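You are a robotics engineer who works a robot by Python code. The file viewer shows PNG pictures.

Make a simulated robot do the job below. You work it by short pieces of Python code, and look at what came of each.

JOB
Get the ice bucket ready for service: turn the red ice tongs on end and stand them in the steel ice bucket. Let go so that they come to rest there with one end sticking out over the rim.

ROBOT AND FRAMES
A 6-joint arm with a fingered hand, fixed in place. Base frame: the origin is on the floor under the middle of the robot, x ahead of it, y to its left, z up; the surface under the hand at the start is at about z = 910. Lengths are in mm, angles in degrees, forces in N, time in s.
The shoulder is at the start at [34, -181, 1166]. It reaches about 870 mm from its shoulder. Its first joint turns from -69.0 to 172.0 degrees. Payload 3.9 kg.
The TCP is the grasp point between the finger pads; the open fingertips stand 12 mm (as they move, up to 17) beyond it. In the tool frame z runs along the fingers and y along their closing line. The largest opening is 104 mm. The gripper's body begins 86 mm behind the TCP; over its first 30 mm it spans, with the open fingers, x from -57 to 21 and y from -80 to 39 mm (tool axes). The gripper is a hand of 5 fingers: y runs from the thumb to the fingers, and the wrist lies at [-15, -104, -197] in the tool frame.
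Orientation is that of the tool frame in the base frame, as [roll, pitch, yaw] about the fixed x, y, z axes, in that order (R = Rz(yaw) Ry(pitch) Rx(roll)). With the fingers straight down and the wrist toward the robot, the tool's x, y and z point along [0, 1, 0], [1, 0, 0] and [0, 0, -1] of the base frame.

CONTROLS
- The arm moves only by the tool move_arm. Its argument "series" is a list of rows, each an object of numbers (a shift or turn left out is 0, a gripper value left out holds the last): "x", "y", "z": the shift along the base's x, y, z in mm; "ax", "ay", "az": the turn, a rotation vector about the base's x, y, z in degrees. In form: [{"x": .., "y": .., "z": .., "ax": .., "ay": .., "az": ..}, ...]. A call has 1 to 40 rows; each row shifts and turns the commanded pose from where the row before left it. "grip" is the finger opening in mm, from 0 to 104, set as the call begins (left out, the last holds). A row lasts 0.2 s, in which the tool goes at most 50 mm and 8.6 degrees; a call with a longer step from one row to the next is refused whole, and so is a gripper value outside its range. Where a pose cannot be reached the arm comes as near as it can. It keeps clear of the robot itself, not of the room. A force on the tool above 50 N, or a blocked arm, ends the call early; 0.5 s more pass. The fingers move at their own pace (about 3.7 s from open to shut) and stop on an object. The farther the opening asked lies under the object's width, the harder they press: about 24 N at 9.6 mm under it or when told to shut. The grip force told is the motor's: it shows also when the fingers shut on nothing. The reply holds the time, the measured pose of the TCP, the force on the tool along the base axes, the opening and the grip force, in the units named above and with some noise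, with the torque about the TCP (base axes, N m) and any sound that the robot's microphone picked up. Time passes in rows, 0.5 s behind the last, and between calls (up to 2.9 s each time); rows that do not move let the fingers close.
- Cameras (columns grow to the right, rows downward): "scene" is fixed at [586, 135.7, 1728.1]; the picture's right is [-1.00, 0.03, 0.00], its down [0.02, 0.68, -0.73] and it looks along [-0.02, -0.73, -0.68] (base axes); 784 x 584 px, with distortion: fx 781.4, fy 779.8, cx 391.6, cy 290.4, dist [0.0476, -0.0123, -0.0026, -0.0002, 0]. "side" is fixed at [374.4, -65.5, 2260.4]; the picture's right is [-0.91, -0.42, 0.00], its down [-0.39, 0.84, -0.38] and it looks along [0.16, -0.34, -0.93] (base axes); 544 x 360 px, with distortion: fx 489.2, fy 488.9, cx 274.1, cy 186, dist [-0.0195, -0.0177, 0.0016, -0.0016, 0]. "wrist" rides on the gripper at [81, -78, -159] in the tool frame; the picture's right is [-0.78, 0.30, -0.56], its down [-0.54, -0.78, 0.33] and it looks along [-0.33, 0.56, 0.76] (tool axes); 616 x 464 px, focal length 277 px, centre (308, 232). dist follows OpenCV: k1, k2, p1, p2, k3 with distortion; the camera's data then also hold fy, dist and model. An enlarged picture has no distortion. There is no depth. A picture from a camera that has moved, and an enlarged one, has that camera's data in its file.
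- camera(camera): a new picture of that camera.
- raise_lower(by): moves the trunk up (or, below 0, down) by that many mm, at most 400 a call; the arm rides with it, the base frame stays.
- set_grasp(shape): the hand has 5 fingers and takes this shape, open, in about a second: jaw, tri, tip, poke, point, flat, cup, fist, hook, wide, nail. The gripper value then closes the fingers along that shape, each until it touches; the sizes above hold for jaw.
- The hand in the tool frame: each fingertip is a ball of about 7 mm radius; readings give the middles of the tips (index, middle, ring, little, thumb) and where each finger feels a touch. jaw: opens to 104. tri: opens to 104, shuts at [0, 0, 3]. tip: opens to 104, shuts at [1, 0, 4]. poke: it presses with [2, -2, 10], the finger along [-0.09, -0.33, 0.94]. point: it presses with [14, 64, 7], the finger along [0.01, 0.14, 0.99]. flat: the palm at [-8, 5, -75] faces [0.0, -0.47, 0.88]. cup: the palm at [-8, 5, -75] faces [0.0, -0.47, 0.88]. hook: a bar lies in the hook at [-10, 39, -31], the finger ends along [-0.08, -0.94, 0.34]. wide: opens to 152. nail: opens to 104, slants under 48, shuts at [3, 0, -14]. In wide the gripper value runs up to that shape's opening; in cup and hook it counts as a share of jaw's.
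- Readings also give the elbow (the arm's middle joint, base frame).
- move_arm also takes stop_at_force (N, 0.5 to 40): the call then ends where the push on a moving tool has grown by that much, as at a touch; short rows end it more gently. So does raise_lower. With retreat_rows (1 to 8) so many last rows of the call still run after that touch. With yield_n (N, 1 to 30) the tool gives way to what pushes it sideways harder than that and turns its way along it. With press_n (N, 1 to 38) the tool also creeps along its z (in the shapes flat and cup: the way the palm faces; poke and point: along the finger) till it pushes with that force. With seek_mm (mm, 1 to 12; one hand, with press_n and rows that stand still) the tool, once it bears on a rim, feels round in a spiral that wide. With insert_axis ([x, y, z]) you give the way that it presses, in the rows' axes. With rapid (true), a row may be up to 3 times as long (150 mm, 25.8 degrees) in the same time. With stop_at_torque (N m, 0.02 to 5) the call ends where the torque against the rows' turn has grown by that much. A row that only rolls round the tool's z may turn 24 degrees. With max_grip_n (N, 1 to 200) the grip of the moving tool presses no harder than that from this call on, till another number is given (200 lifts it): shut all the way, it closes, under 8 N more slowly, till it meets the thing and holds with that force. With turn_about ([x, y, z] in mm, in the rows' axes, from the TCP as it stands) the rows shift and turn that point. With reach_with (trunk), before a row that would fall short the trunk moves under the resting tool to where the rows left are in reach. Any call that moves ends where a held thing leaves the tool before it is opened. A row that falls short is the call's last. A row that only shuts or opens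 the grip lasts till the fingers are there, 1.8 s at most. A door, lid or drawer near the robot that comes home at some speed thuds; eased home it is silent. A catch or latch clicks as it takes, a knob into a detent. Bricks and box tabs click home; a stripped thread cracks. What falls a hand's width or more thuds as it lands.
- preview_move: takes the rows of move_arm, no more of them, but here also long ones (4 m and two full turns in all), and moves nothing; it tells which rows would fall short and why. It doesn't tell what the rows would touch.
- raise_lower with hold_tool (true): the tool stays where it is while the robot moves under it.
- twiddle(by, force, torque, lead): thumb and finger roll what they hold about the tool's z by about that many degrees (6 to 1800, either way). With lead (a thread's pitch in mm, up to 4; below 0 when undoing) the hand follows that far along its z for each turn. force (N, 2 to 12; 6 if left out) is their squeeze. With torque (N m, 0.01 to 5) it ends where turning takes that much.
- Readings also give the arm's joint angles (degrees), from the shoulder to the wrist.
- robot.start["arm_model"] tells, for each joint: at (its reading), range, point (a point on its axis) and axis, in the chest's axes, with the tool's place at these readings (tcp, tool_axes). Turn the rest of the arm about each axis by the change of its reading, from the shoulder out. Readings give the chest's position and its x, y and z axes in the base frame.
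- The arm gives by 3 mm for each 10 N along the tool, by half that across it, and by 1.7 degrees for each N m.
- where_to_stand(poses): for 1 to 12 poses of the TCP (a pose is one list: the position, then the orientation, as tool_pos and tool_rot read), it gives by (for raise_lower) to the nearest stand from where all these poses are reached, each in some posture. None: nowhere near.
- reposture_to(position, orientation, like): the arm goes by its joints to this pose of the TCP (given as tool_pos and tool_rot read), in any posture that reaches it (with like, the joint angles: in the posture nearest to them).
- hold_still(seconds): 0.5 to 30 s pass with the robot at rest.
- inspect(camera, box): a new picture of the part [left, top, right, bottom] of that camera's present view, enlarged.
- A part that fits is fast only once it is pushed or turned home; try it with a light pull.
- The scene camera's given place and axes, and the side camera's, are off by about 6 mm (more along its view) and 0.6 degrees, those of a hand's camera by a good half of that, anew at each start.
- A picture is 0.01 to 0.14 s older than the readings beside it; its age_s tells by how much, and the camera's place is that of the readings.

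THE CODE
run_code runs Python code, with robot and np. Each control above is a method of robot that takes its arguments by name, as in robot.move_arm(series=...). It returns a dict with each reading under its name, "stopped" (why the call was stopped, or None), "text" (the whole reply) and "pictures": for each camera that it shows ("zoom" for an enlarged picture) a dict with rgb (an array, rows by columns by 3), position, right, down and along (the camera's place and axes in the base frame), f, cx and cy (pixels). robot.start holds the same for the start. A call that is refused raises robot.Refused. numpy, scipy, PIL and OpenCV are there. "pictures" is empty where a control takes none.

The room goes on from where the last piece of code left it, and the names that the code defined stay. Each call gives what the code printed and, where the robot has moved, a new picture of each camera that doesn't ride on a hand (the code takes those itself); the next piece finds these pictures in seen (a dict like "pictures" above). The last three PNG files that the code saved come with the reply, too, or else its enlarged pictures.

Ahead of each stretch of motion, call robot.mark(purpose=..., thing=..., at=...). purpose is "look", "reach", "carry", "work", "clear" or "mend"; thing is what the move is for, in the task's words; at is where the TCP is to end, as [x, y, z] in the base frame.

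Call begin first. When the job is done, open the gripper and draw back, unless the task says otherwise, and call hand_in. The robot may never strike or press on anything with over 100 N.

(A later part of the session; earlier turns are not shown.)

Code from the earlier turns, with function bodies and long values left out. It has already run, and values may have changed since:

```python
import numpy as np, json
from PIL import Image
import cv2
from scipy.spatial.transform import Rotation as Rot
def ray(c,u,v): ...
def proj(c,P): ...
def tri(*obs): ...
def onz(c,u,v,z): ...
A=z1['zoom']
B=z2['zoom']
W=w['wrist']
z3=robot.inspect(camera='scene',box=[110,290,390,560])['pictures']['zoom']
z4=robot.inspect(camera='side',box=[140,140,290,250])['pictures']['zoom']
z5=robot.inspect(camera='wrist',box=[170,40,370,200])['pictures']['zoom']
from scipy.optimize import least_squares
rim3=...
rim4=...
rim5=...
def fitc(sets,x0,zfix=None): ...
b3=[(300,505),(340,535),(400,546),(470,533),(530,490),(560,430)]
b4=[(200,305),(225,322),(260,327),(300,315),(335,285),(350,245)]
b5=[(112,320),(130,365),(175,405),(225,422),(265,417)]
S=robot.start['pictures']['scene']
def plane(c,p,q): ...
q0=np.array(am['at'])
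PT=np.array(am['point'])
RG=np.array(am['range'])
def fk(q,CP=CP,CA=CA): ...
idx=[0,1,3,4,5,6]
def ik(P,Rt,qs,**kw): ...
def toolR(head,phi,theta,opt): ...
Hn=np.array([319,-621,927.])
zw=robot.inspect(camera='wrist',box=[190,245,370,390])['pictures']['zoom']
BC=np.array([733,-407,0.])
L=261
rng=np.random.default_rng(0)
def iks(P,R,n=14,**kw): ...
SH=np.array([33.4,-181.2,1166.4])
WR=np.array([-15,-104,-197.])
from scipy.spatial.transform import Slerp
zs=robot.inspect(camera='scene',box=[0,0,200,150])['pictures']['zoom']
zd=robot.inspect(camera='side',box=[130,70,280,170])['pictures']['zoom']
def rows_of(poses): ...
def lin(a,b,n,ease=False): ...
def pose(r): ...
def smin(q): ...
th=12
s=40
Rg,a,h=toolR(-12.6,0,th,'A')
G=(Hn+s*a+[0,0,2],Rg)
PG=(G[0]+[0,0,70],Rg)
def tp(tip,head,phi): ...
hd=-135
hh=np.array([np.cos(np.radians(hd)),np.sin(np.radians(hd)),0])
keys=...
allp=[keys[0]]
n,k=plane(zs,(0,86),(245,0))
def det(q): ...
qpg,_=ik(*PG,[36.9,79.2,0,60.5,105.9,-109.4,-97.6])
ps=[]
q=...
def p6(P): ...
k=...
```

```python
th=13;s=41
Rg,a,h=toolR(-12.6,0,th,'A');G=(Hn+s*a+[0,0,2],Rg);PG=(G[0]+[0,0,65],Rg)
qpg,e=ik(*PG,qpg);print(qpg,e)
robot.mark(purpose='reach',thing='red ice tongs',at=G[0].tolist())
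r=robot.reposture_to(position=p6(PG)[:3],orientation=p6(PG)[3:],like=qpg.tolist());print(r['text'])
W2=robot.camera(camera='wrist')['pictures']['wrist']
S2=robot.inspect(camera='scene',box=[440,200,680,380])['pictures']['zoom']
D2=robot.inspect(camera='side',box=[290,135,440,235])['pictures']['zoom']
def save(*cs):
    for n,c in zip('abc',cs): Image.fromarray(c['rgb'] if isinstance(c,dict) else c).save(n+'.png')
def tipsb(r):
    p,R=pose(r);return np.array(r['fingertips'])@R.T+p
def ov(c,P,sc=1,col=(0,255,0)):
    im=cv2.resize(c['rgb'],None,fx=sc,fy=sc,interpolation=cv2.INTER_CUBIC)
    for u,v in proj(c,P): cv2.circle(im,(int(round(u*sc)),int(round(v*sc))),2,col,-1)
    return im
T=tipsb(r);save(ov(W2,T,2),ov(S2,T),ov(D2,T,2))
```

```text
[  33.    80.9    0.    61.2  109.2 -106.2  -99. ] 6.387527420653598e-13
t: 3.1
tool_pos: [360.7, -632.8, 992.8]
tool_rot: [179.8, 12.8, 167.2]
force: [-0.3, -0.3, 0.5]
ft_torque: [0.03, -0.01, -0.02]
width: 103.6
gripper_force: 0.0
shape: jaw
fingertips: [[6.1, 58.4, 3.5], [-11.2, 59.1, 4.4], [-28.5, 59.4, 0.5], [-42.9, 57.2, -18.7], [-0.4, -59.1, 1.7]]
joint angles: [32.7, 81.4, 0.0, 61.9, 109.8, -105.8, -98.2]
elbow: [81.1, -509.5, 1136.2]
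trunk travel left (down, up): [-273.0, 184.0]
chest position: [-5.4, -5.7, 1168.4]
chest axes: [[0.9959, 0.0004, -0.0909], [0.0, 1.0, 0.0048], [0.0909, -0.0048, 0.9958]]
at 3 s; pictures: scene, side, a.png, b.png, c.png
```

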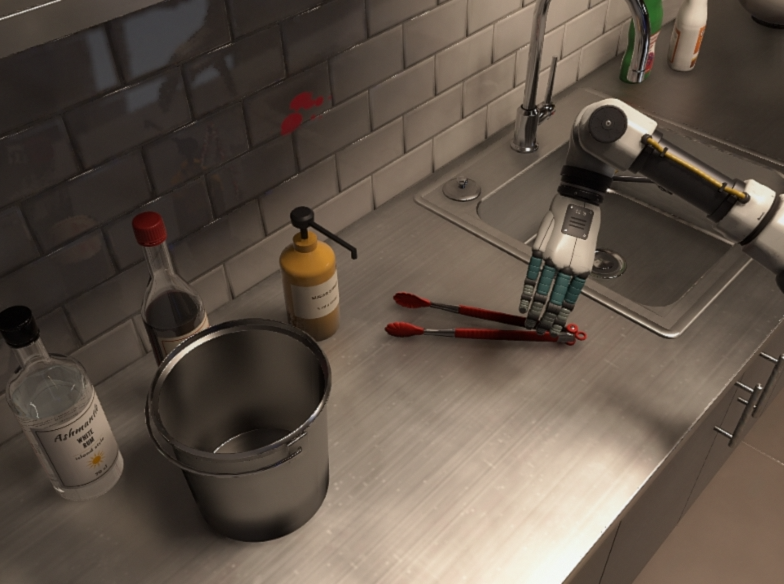

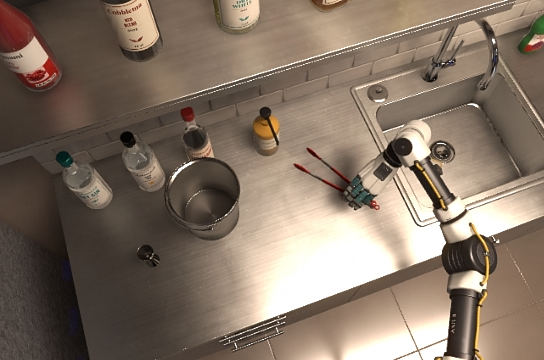

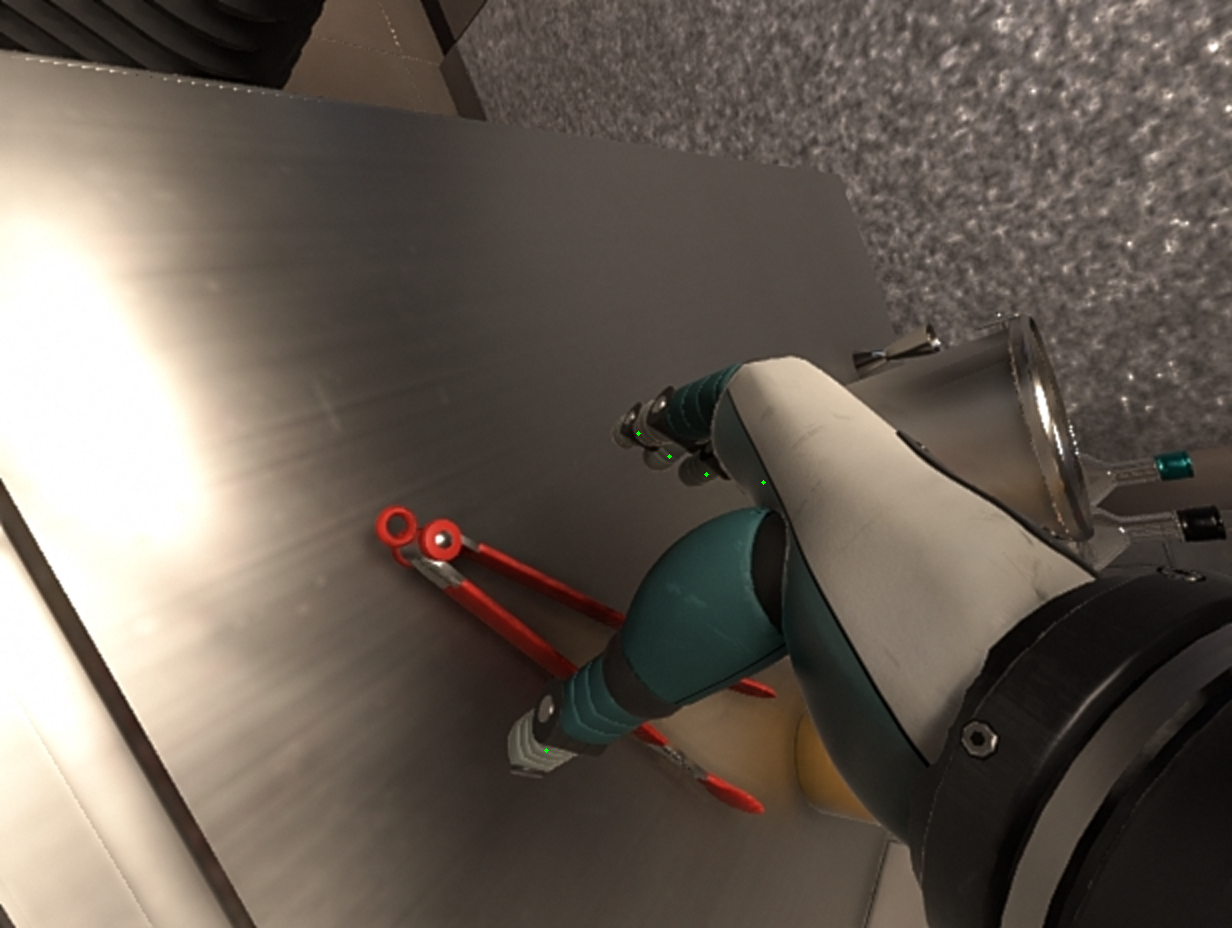

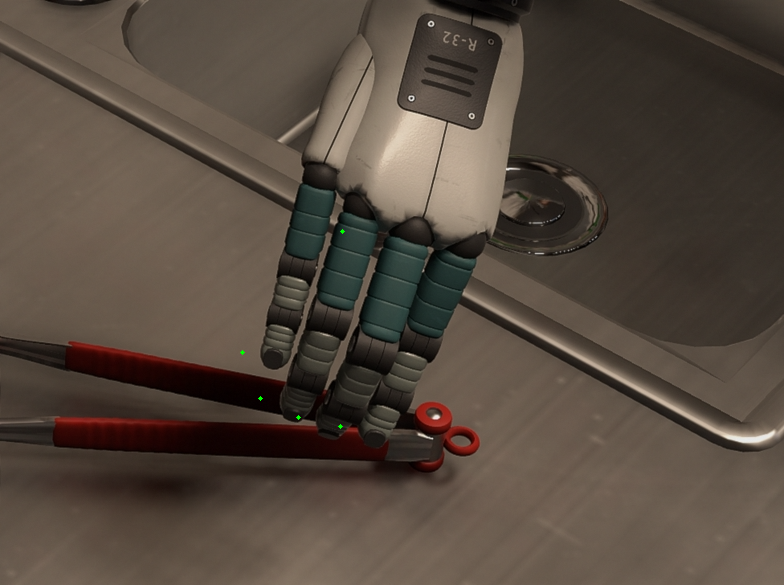

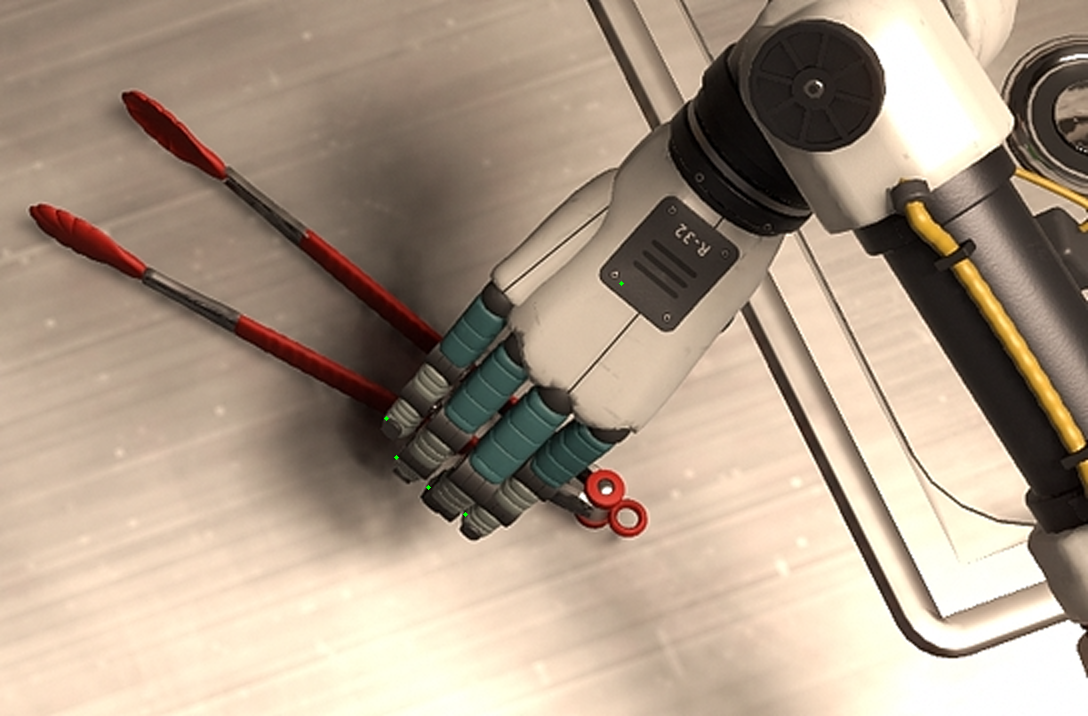

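```python
r1=r;T1=T;T0=tipsb(robot.start)
W2z=robot.inspect(camera='wrist',box=[170,190,410,420])['pictures']['zoom']
S2z=robot.inspect(camera='scene',box=[490,270,620,360])['pictures']['zoom']
D2z=robot.inspect(camera='side',box=[320,170,410,230])['pictures']['zoom']
def br(im,g=.65): return (255*(im/255.)**g).astype(np.uint8)
save(br(ov(W2z,T,2)),br(ov(S2z,T)),br(ov(D2z,T,2)))
```

```text
at 3 s; pictures: a.png, b.png, c.png
```

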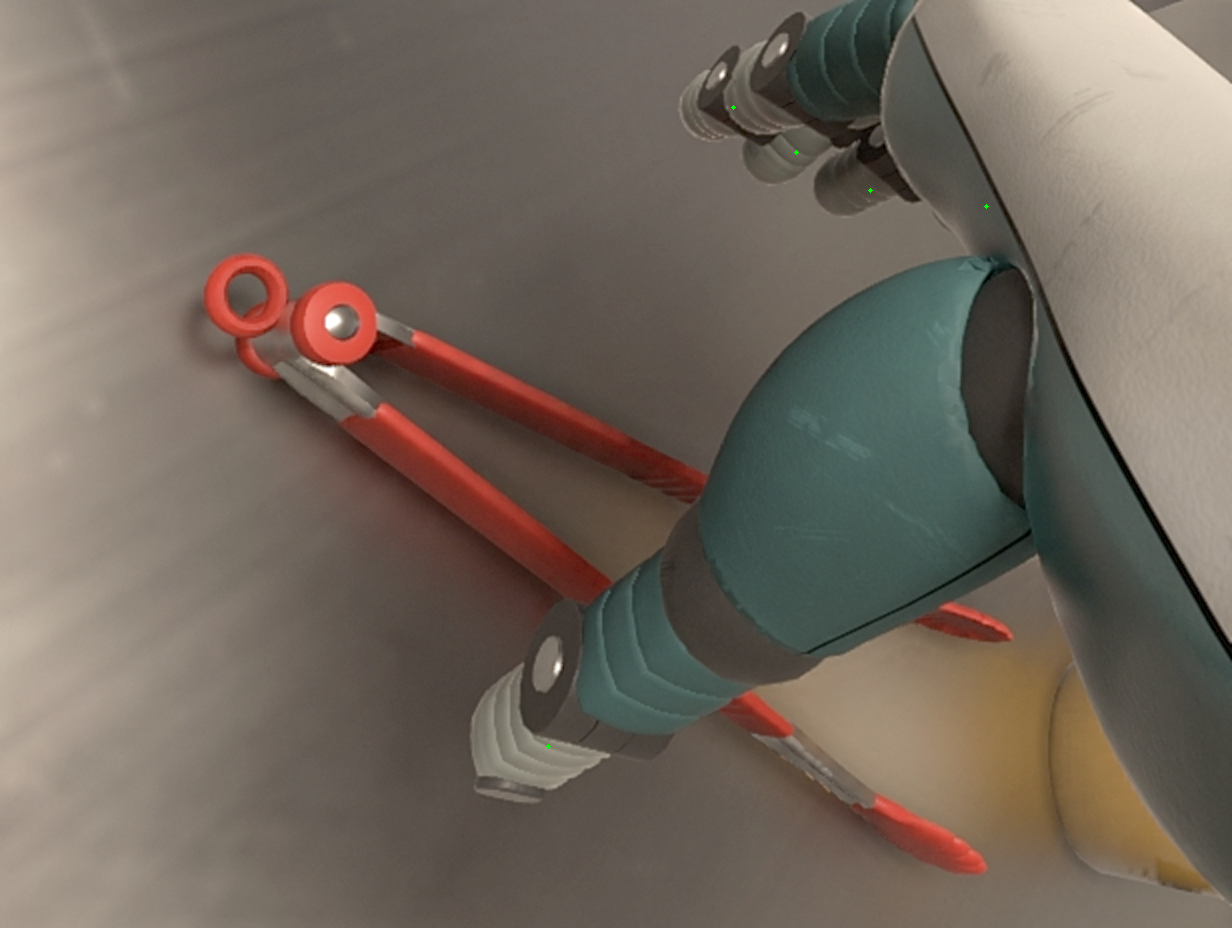

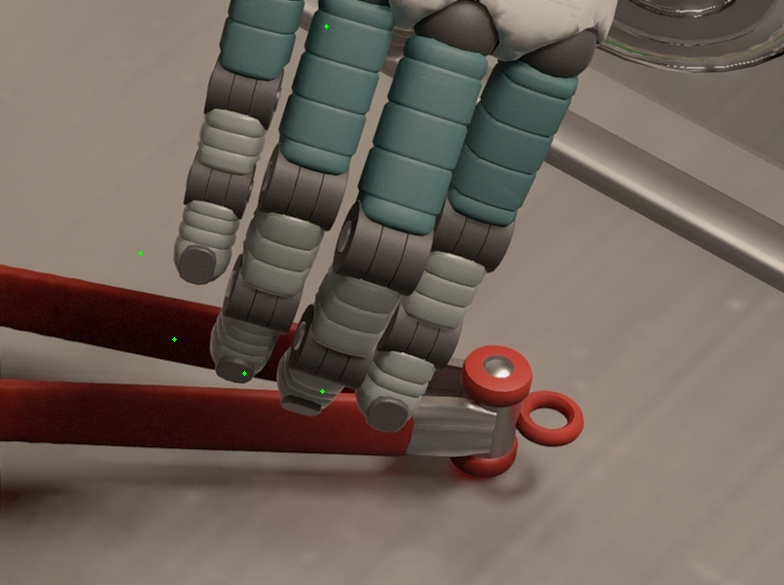

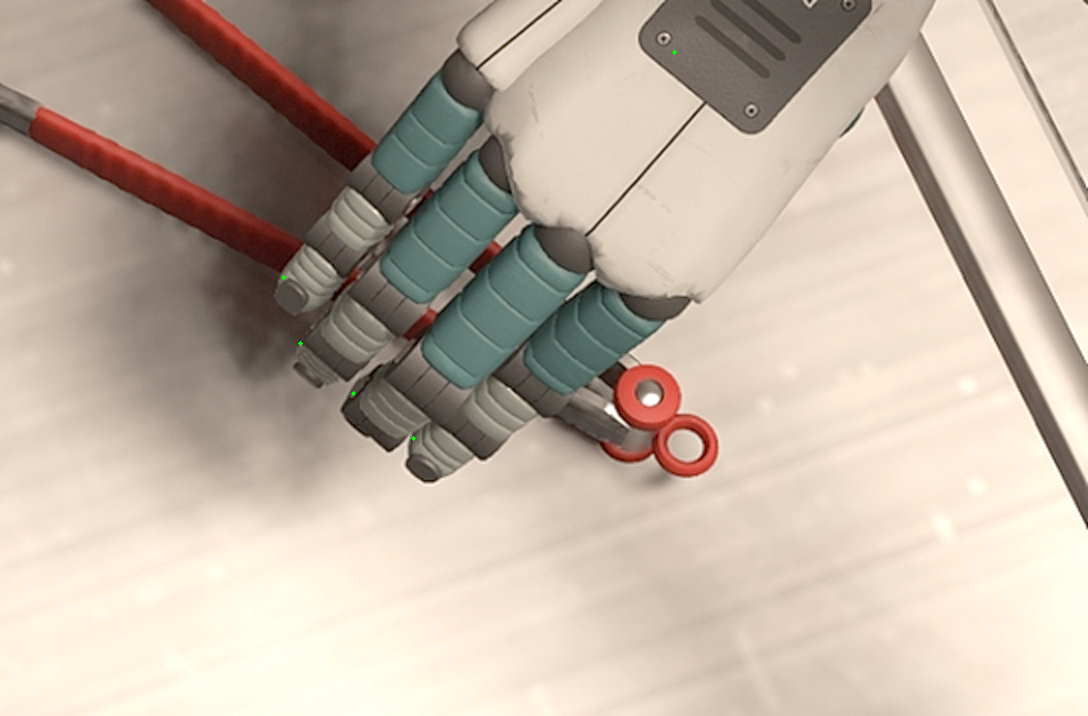

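```python
def adj(c,x):
    M=np.stack([c['right'],c['down'],c['along']],1);c2=dict(c)
    c2['position']=c['position']+M@x[:3];M2=M@Rot.from_rotvec(x[3:],degrees=True).as_matrix()
    c2['right'],c2['down'],c2['along']=M2.T;return c2
# (camera idx, picture, px, sigma px, point)
known=[(0,S2z,(388,400),5,T1[0]),(0,S2z,(307,381),5,T1[1]),(0,S2z,(238,348),5,T1[2]),(0,S2z,(202,254),5,T1[3]),
 (0,S,(686,170),2,T0[4]),(0,S,(563,177),2,T0[0]),
 (1,D2z,(431/2,456/2),3,T1[0]),(1,D2z,(368/2,412/2),3,T1[1]),(1,D2z,(317/2,360/2),3,T1[2]),(1,D2z,(299/2,291/2),3,T1[3]),
 (1,B,(499,296),3,T0[4]),(1,B,(285,219),3,T0[0]),
 (2,W2z,(711/2,106/2),3,T1[0]),(2,W2z,(773/2,153/2),3,T1[1]),(2,W2z,(845/2,186/2),3,T1[2]),(2,W2z,(518/2,745/2),4,T1[4])]
feat={'hinge':[(0,A,(662,317)),(1,B,(406,291)),(2,zw,(206,402)),(2,W2z,(341/2,322/2))],
'ring':[(0,A,(689,343)),(1,B,(419,307)),(2,zw,(182.5,423.5)),(2,W2z,(246/2,295/2))],
'tipn':[(0,A,(48,322)),(1,B,(86,136)),(2,zw,(371,36)),(2,W2z,(1012/2,637/2))],
'tipf':[(0,A,(76,217)),(1,B,(138,72)),(2,zw,(434,95)),(2,W2z,(986/2,869/2))],
'neckf':[(0,A,(197,239)),(1,B,(194,116)),(2,zw,(396.5,146)),(2,W2z,(868/2,804/2))],
'gren':[(0,S,(148,220)),(1,zd,(207,149)),(2,W,(372,82))],
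'lug':[(0,z3,(498,346)),(1,z4,(264,287)),(2,z5,(160,175))]}
names=list(feat);X0=np.array([tri(*[(c,*p) for _,c,p in feat[k]])[0] for k in names])
def res(x):
    cs=x[:18].reshape(3,6);X=x[18:-4].reshape(-1,3);ci=x[-4:];o=[]
    for i,sg in enumerate([(5,5,8,.5,.5,.5)]*2+[(3,3,4,.3,.3,.3)]): o+=list(cs[i]/sg)
    for i,c,p,sg,P in known: o+=list((proj(adj(c,cs[i]),P)[0]-p)/sg)
    for k,P in zip(names,X):
        for i,c,p in feat[k]: o+=list((proj(adj(c,cs[i]),P)[0]-p)/2)
    for i,c,ps in [(0,z3,rim3),(1,z4,rim4),(2,z5,rim5)]:
        c=adj(c,cs[i])
        for p in ps: o.append((np.hypot(*(onz(c,*p,ci[2])[:2]-ci[:2]))-ci[3])/3)
    return np.array(o)
sol=least_squares(res,np.r_[np.zeros(18),X0.ravel(),733,-407,1093,95],diff_step=None)
CS=sol.x[:18].reshape(3,6);print(CS,np.sqrt(np.mean(sol.fun**2)),np.abs(sol.fun).max())
F=dict(zip(names,sol.x[18:-4].reshape(-1,3)));print(F,sol.x[-4:])
print('base',fitc([(adj(z3,CS[0]),b3),(adj(z4,CS[1]),b4),(adj(z5,CS[2]),b5)],[700,-400,910,70]))
ax=(F['tipn']+F['tipf'])/2-F['hinge'];print(np.degrees(np.arctan2(ax[1],ax[0])),np.hypot(*ax[:2]))
```

```text
[[-1.5  3.7 11.3  0.4 -0.5  0.4]
 [-0.5 -0.9  9.3  0.1 -0.1 -0.1]
 [ 4.3  0.6 -0.5  0.2 -0.   0.1]] 0.5665763948233202 1.5119217790725041
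{'hinge': array([ 327.6, -628.1,  942.2]), 'ring': array([ 314.6, -625.7,  928.6]), 'tipn': array([ 587.5, -645.5,  931.9]), 'tipf': array([ 573.8, -710.3,  932.9]), 'neckf': array([ 521. , -696.8,  929.3]), 'gren': array([ 837.8, -541.7, 1211.2]), 'lug': array([ 674.6, -335.8, 1078. ])} [ 738.1 -409.4 1095.3   95.1]
base (array([ 737.5, -409. ,  912.2,   78.3]), np.float64(0.8120471125517338))
-11.126890245939821 257.8826188808515
at 3 s; pictures: none, as the robot has not moved
```

```python
BC=np.array([738,-409.3,0.]);L=259
Hn=np.array([327.6,-628,928.]);head0=-11.3
Rg,a,h=toolR(head0,0,th,'A');G=(Hn+s*a+[0,0,3.5],Rg)
P0=pose(r);mid=(G[0]+[0,0,25],Rg)
ps=[P0]+lin(P0,mid,7)+lin(mid,G,6)
robot.mark(purpose='reach',thing='red ice tongs',at=G[0].tolist())
r=robot.move_arm(series=rows_of(ps),grip=54,stop_at_force=3);print(r['text'])
def shots(sb,db,wb):
    return (adj(robot.inspect(camera='wrist',box=wb)['pictures']['zoom'],CS[2]),adj(robot.inspect(camera='scene',box=sb)['pictures']['zoom'],CS[0]),adj(robot.inspect(camera='side',box=db)['pictures']['zoom'],CS[1]))
c3=shots([490,280,620,370],[320,170,410,230],[170,170,410,400]);T=tipsb(r)
save(*[br(ov(c,T,k)) for c,k in zip(c3,(2,1,2))])
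```

```text
t: 6.3
tool_pos: [367.9, -636.3, 930.9]
tool_rot: [-179.8, 13.0, 169.1]
force: [0.0, 0.2, -0.3]
ft_torque: [-0.01, -0.04, -0.01]
width: 53.5
gripper_force: 0.0
shape: jaw
fingertips: [[6.4, 33.6, 4.3], [-11.2, 33.6, 3.3], [-27.3, 34.8, 0.2], [-43.6, 36.4, -12.8], [-0.2, -34.9, 2.8]]
joint angles: [30.9, 75.8, 0.0, 58.3, 104.4, -103.7, -105.0]
elbow: [96.1, -501.9, 1107.0]
joints allow a turn about the tool's z of: [10.0, -10.0]
trunk travel left (down, up): [-273.0, 184.0]
chest position: [-5.2, -5.7, 1168.4]
chest axes: [[0.9958, 0.0004, -0.091], [0.0, 1.0, 0.0048], [0.091, -0.0048, 0.9958]]
at 6 s; pictures: scene, side, a.png, b.png, c.png
```

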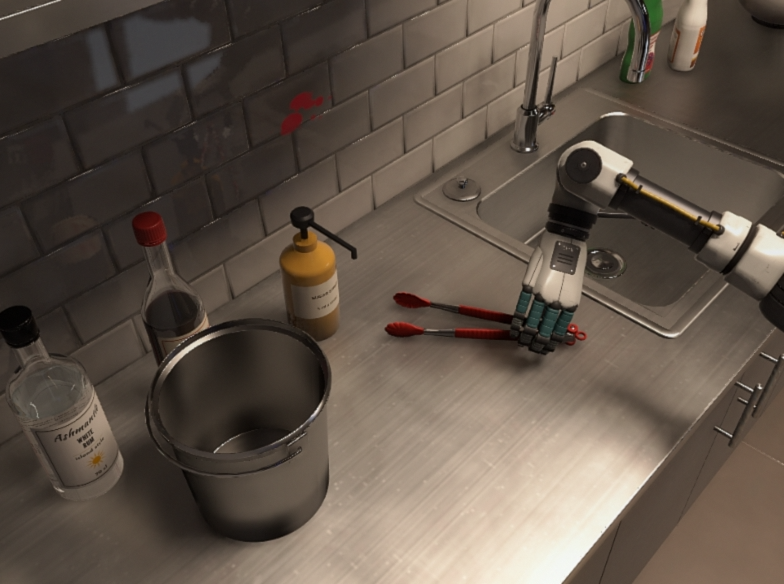

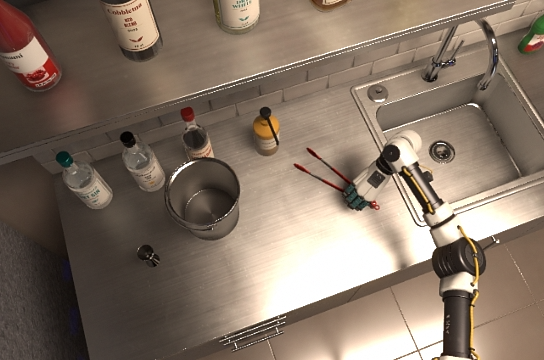

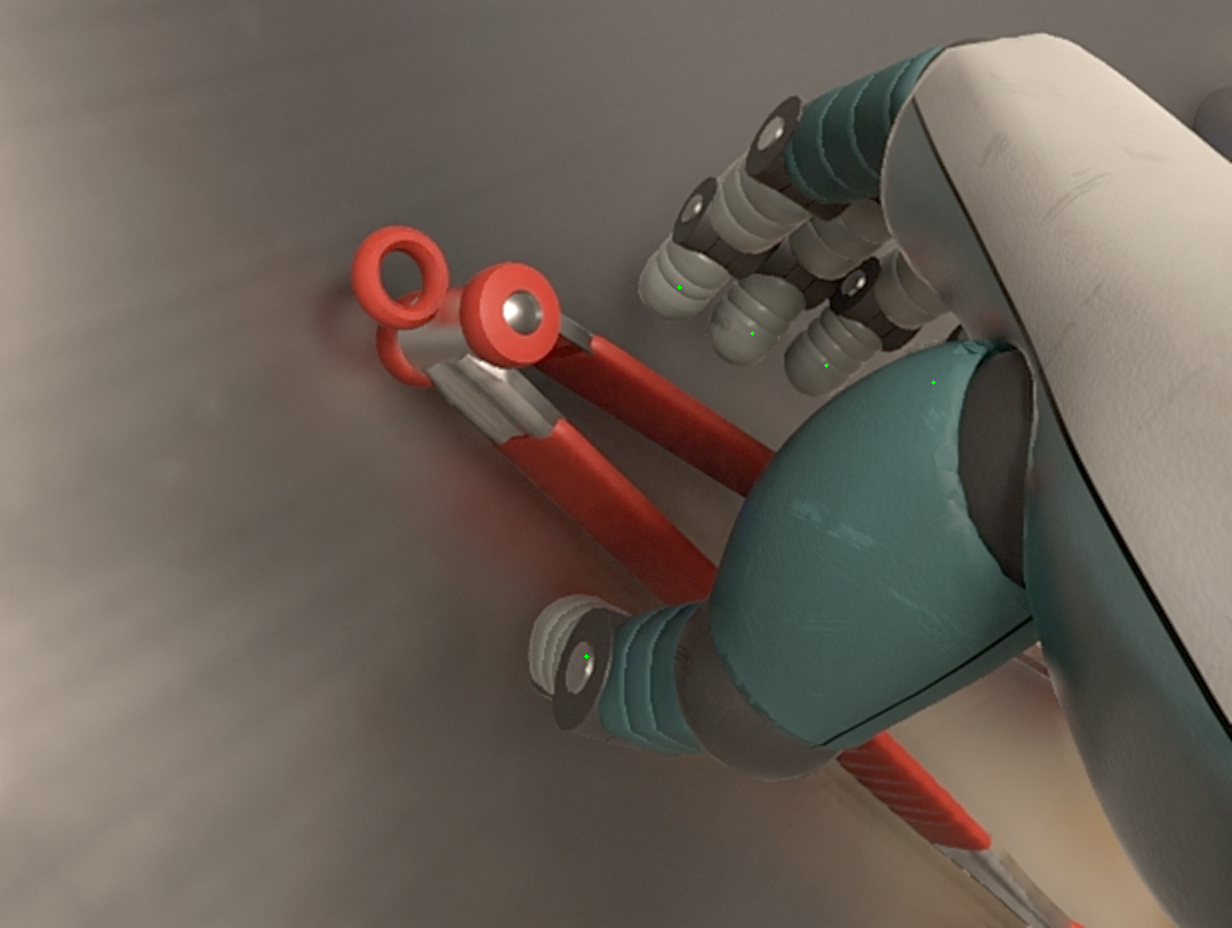

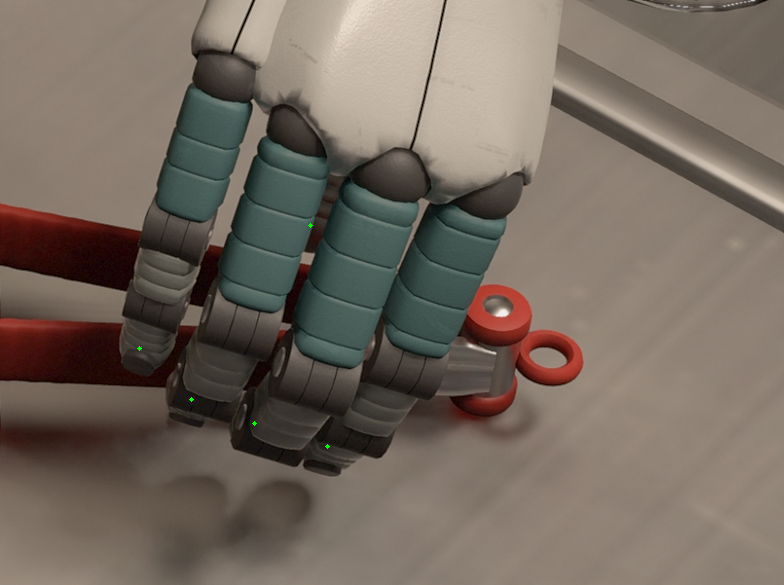

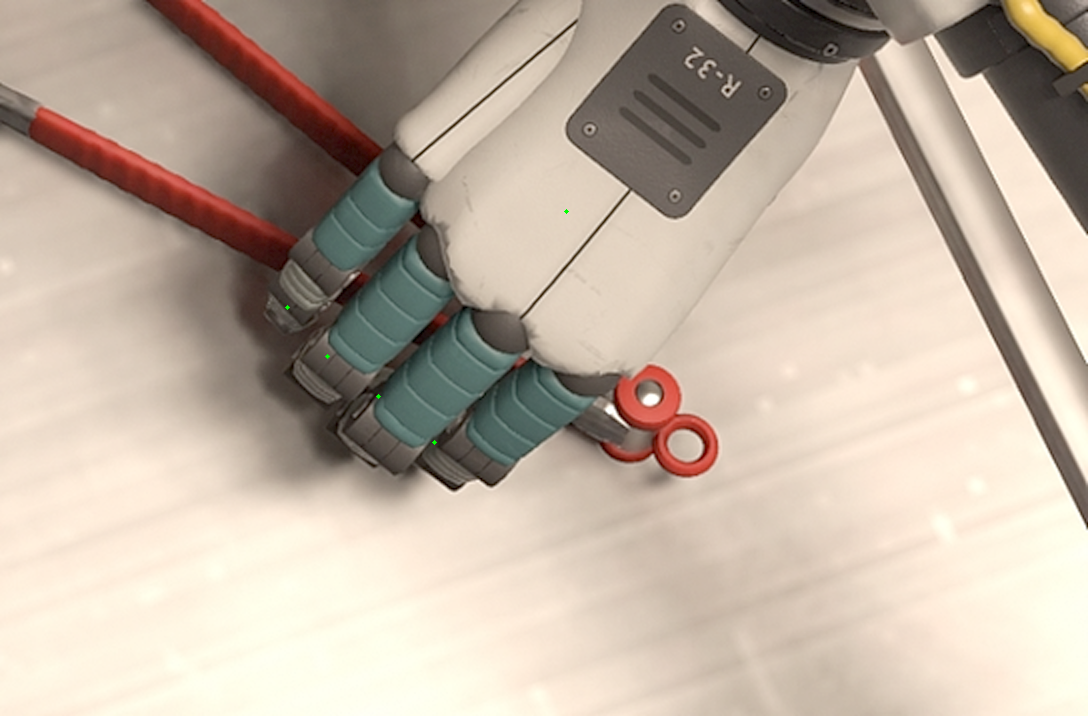

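```python
W3=c3[0];Aa=adj(A,CS[0]);Ba=adj(B,CS[1]);W2a=adj(W2z,CS[2])
print(tri((W3,523/2,312/2),(Aa,662,317),(Ba,406,291),(W2a,341/2,322/2)))
print(tri((W3,400/2,276/2),(Aa,689,343),(Ba,419,307),(W2a,123,147.5)))
print('near sleeve top',tri((W3,595/2,342/2),(Aa,616,334),(W2a,414/2,338/2)))
print('far sleeve top',tri((W3,558/2,425/2),(Aa,616,308),(W2a,381/2,408/2)))
print('far sleeve end top',tri((W3,988/2,845/2),(Aa,294,245),(W2a,792/2,732/2)))
print(T)
```

```text
(array([ 327.3, -628.8,  941.2]), array([1.1, 0.2, 0.1, 1.1]))
(array([ 314. , -626.5,  927.7]), array([1.2, 0.3, 0.5, 1.3]))
near sleeve top (array([ 346.4, -624.9,  935.2]), array([1.3, 0.6, 1.1]))
far sleeve top (array([ 343.4, -640.2,  935.1]), array([1.5, 0.9, 1.2]))
far sleeve end top (array([ 478. , -684.1,  934.1]), array([2.1, 1.7, 1.6]))
[[ 369.1 -602.3  925.2]
 [ 385.7 -605.5  930.1]
 [ 400.7 -607.2  936.7]
 [ 413.7 -608.   953.1]
 [ 362.1 -670.7  928.3]]
at 6 s; pictures: none, as the robot has not moved
```

```python
robot.mark(purpose='reach',thing='red ice tongs',at=(G[0]+[0,0,-2.5]).tolist())
r=robot.move_arm(series=[{'z':-1.25},{'z':-1.25}]+[{}]*8,grip=0);print(r['text'])
c3=shots([370,230,620,390],[280,135,410,230],[170,170,470,440]);T=tipsb(r)
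save(*[br(ov(c,T,k)) for c,k in zip(c3,(2,1,2))])
```

```text
t: 9.6
tool_pos: [366.6, -633.8, 929.3]
tool_rot: [-179.8, 12.9, 169.1]
force: [0.9, -0.4, 0.2]
mean force: [-0.05, 0.39, -0.01]
ft_torque: [0.03, 0.03, 0.05]
width: 13.1
gripper_force: 17.3
shape: jaw
fingertips: [[5.6, 11.3, 4.3], [-11.0, 12.3, 2.7], [-27.5, 12.5, -1.7], [-42.9, 11.2, -13.3], [0.0, -13.1, 2.5]]
touch: [[5.7, 6.7, 4.2], [-10.4, 6.9, 2.6], [-27.3, 8.4, 0.4], -, [0.1, -7.8, 2.1]]
joint angles: [28.2, 77.1, 0.0, 59.6, 106.7, -102.1, -104.7]
elbow: [89.8, -502.4, 1108.5]
joints allow a turn about the tool's z of: [10.0, -10.0]
trunk travel left (down, up): [-273.0, 184.0]
chest position: [-5.4, -5.7, 1168.4]
chest axes: [[0.9959, 0.0005, -0.0909], [0.0, 1.0, 0.0049], [0.0909, -0.0048, 0.9959]]
at 10 s; pictures: scene, side, a.png, b.png, c.png
```

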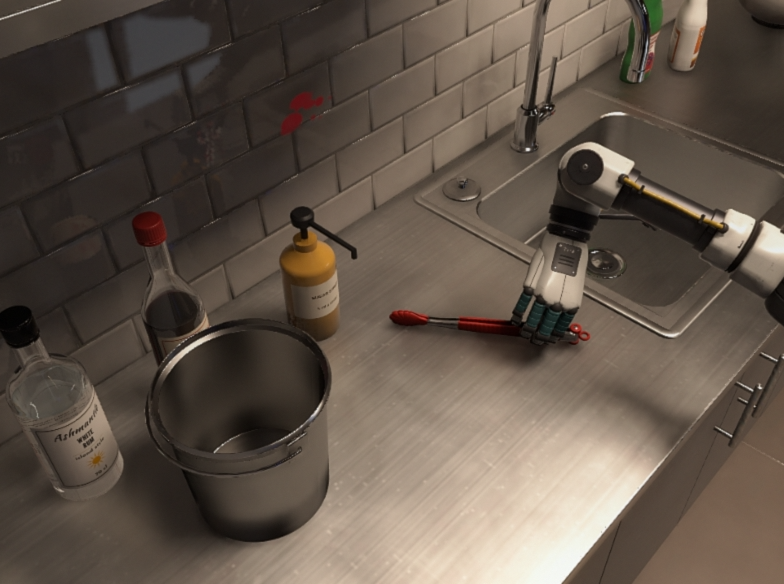

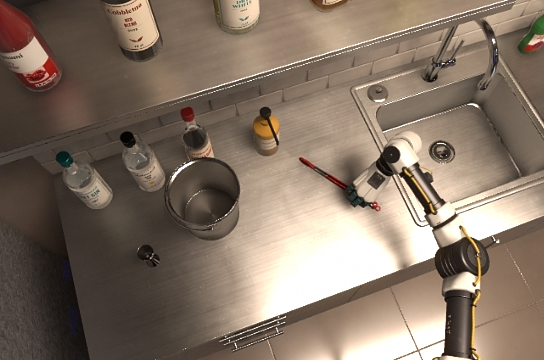

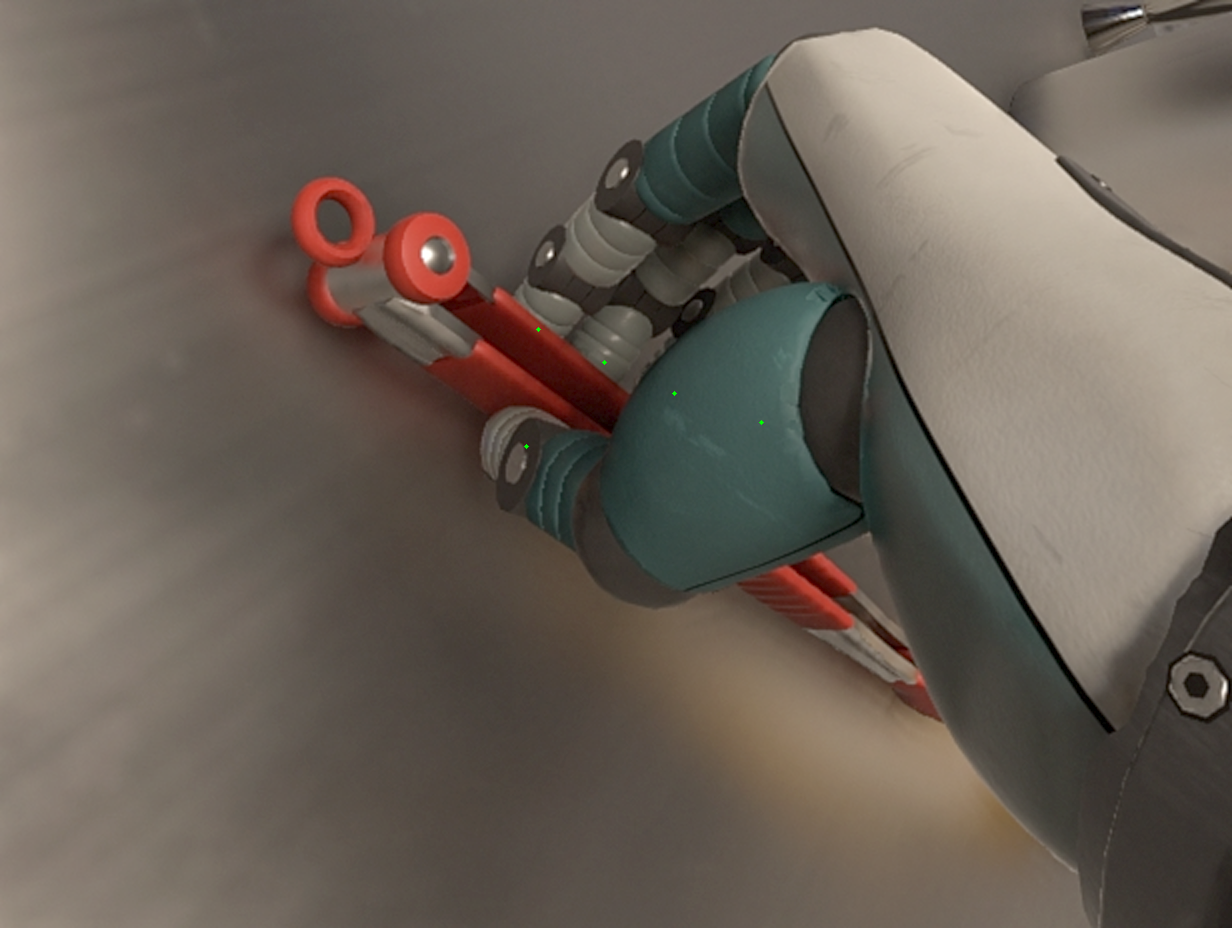

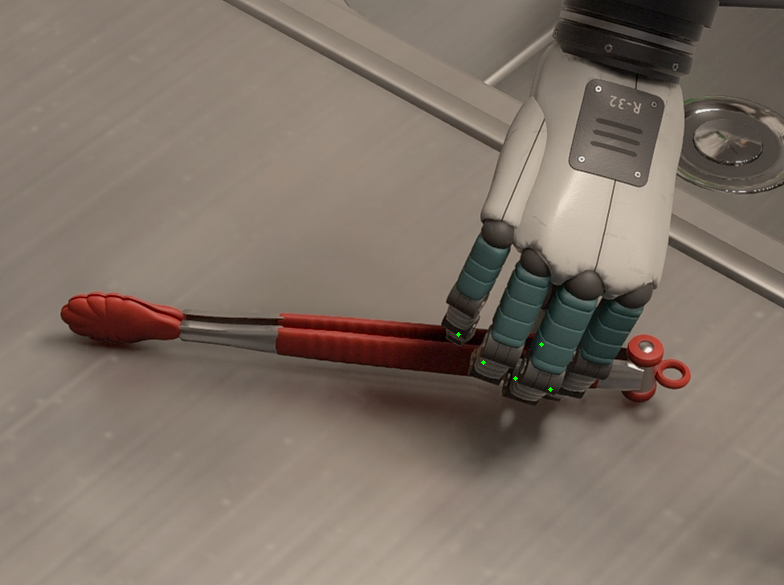

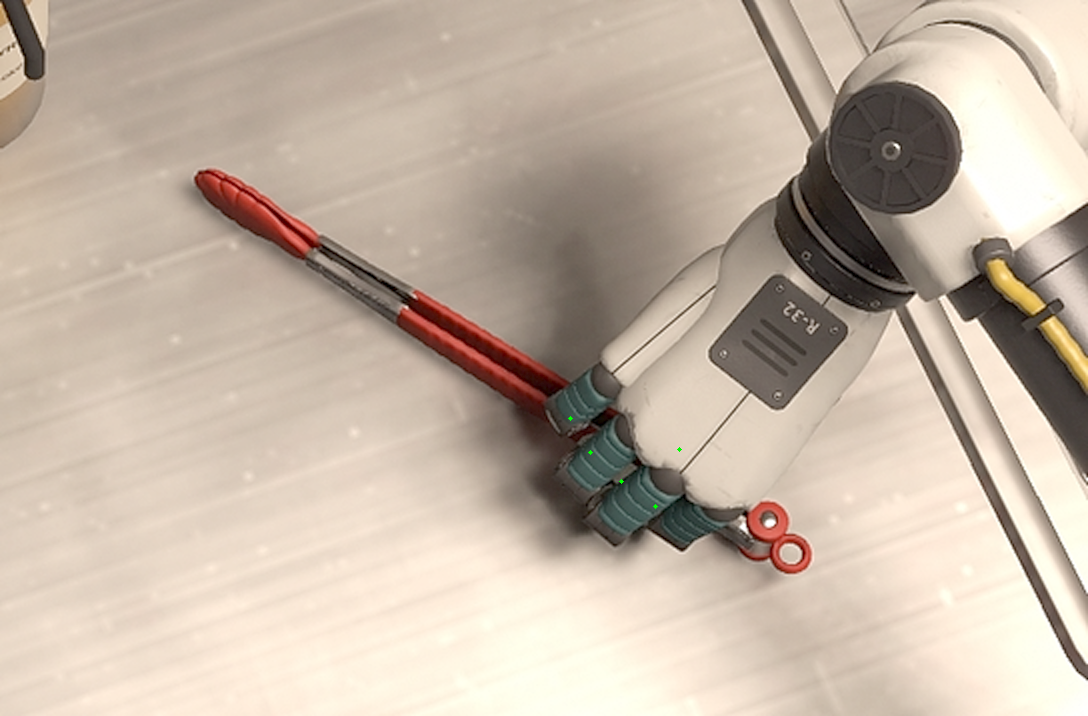

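```python
from scipy.interpolate import CubicSpline
Pc=pose(r);r_grip=r;c_grip=c3
tipB=tri((c3[1],61,313),(c3[2],196/2,178/2));hB=tri((c3[1],646,348),(c3[2],769/2,519/2),(c3[0],437/2,256/2))
tipT=Pc[1].T@(tipB[0]-Pc[0]);hT=Pc[1].T@(hB[0]-[0,0,14]-Pc[0]);print(tipB,hB,tipT,hT)
def tp(tip,head,phi):
    R,a,h=toolR(head,phi,th,'A');return (np.array(tip,float)-R@tipT,R)
def segd(p,q,a,b):
    t=np.linspace(0,1,30)[:,None];U=p+(q-p)*t;V=np.array(a)+(np.array(b)-np.array(a))*t
    return np.linalg.norm(U[:,None]-V[None],axis=2).min()
def clear(P):
    p,R=P;t=p+R@tipT;hh=p+R@hT
    U=t+(hh-t)*np.linspace(0,1,60)[:,None];rr=np.hypot(*(U-BC)[:,:2].T)
    db=np.hypot(rr-90,np.maximum(U[:,2]-1095,0)).min()
    cam=p+R@[81,-78,-159];wr=p+R@WR;nn=np.array([-.712,.702])
    return dict(tip=t.round().tolist(),bucket=round(db),syr=round(min(segd(t,hh,[692,-680,912],[692,-680,1115])-38,segd(t,hh,[692,-680,1115],[622,-614,1095]))),gren=round(segd(t,hh,[838,-542,912],[838,-542,1211])-38),cam=(round(cam[2]),round((cam[:2]-[690,-441])@nn)),wr=(round(wr[2]),round((wr[:2]-[690,-441])@nn)))
hd=-130;hh=np.array([np.cos(np.radians(hd)),np.sin(np.radians(hd)),0])
K=[Pc,(Pc[0]+[0,2,45],Pc[1]),tp([590,-665,1000],-35,28),tp([545,-575,1075],-75,60),tp([590,-470,1140],-110,83),tp([722,-403,1140],hd,90)]
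qk=[];q=np.array(r['joint angles'])
for k in K:
    q,e=ik(*k,q);qk.append(q);print(k[0],q,round(e,1),round(smin(q),2),clear(k))
print()
for t in np.linspace(0,1,11):
    q=qk[1]+(qk[-1]-qk[1])*t;P=fk(q)[:2];print(P[0],q,clear(P))
```

```text
(array([ 580.5, -671.2,  930.2]), array([0.1, 0.1])) (array([ 323.2, -627.4,  942.8]), array([0.1, 0.3, 0.2])) [-211.8    3.9   47.6] [42.8 -1.9 -9.2]
[ 366.6 -633.8  929.3] [  33.4   73.9    0.    56.2  101.3 -105.3 -106.1] 0.0 0.4 {'tip': [580.0, -671.0, 930.0], 'bucket': 216, 'syr': 74, 'gren': 250, 'cam': (1066, 147), 'wr': (1125, 62)}
[ 366.6 -631.8  974.3] [  38.8   75.4    0.    58.   101.1 -109.8 -101.7] 0.0 0.39 {'tip': [580.0, -669.0, 975.0], 'bucket': 214, 'syr': 74, 'gren': 249, 'cam': (1111, 149), 'wr': (1170, 64)}
[ 430.3 -557.9 1100.8] [  57.3   68.5    0.    71.    97.5 -115.   -43.4] 47.5 0.65 {'tip': [590.0, -665.0, 1000.0], 'bucket': 205, 'syr': 65, 'gren': 239, 'cam': (1275, 126), 'wr': (1287, 21)}
[ 512.9 -470.1 1262.4] [  91.6   49.7    0.    52.9   81.3 -115.    12.6] 35.0 0.63 {'tip': [545.0, -575.0, 1075.0], 'bucket': 157, 'syr': 89, 'gren': 257, 'cam': (1430, 93), 'wr': (1386, 25)}
[ 595.8 -442.6 1355.3] [ 96.4  42.7   0.   56.2  67.6 -95.5  45.8] 0.0 0.75 {'tip': [590.0, -470.0, 1140.0], 'bucket': 83, 'syr': 154, 'gren': 220, 'cam': (1486, 86), 'wr': (1409, 81)}
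[ 719.8 -399.5 1357.1] [ 92.   28.1   0.   57.3  42.2 -72.4  60. ] 0.0 1.03 {'tip': [722.0, -403.0, 1140.0], 'bucket': 86, 'syr': 238, 'gren': 143, 'cam': (1472, 75), 'wr': (1387, 96)}

[ 366.6 -631.8  974.3] [  38.8   75.4    0.    58.   101.1 -109.8 -101.7] {'tip': [580.0, -669.0, 975.0], 'bucket': 214, 'syr': 74, 'gren': 249, 'cam': (1111, 149), 'wr': (1170, 64)}
[ 400.8 -620.4  973.1] [  44.1   70.7    0.    57.9   95.2 -106.1  -85.5] {'tip': [598.0, -709.0, 957.0], 'bucket': 240, 'syr': 60, 'gren': 254, 'cam': (1115, 149), 'wr': (1166, 56)}
[ 439.2 -604.4  979.4] [  49.4   66.     0.    57.9   89.3 -102.3  -69.4] {'tip': [609.0, -735.0, 943.0], 'bucket': 247, 'syr': 62, 'gren': 261, 'cam': (1126, 144), 'wr': (1167, 48)}
[ 481.  -584.5  994.3] [ 54.8  61.2   0.   57.8  83.4 -98.6 -53.2] {'tip': [615.0, -745.0, 936.0], 'bucket': 220, 'syr': 63, 'gren': 263, 'cam': (1145, 134), 'wr': (1174, 42)}
[ 524.7 -561.6 1018.3] [ 60.1  56.5   0.   57.7  77.5 -94.9 -37. ] {'tip': [620.0, -738.0, 934.0], 'bucket': 171, 'syr': 53, 'gren': 247, 'cam': (1173, 120), 'wr': (1187, 38)}
[ 568.9 -536.6 1052. ] [ 65.4  51.8   0.   57.7  71.7 -91.1 -20.9] {'tip': [627.0, -713.0, 939.0], 'bucket': 114, 'syr': 35, 'gren': 217, 'cam': (1209, 104), 'wr': (1207, 36)}
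[ 611.4 -510.1 1095.6] [ 70.7  47.    0.   57.6  65.8 -87.4  -4.7] {'tip': [637.0, -672.0, 954.0], 'bucket': 65, 'syr': 17, 'gren': 181, 'cam': (1252, 89), 'wr': (1232, 38)}
[ 650.  -482.8 1148.7] [ 76.   42.3   0.   57.5  59.9 -83.6  11.5] {'tip': [653.0, -618.0, 979.0], 'bucket': 47, 'syr': 35, 'gren': 149, 'cam': (1303, 76), 'wr': (1264, 45)}
[ 682.5 -455.2 1210.9] [ 81.4  37.6   0.   57.5  54.  -79.9  27.6] {'tip': [674.0, -553.0, 1017.0], 'bucket': 28, 'syr': 90, 'gren': 124, 'cam': (1357, 68), 'wr': (1301, 56)}
[ 706.4 -427.4 1280.9] [ 86.7  32.8   0.   57.4  48.1 -76.1  43.8] {'tip': [698.0, -480.0, 1070.0], 'bucket': 9, 'syr': 156, 'gren': 115, 'cam': (1415, 67), 'wr': (1342, 73)}
[ 719.8 -399.5 1357.1] [ 92.   28.1   0.   57.3  42.2 -72.4  60. ] {'tip': [722.0, -403.0, 1140.0], 'bucket': 86, 'syr': 238, 'gren': 143, 'cam': (1472, 75), 'wr': (1387, 96)}
at 10 s; pictures: none, as the robot has not moved
```

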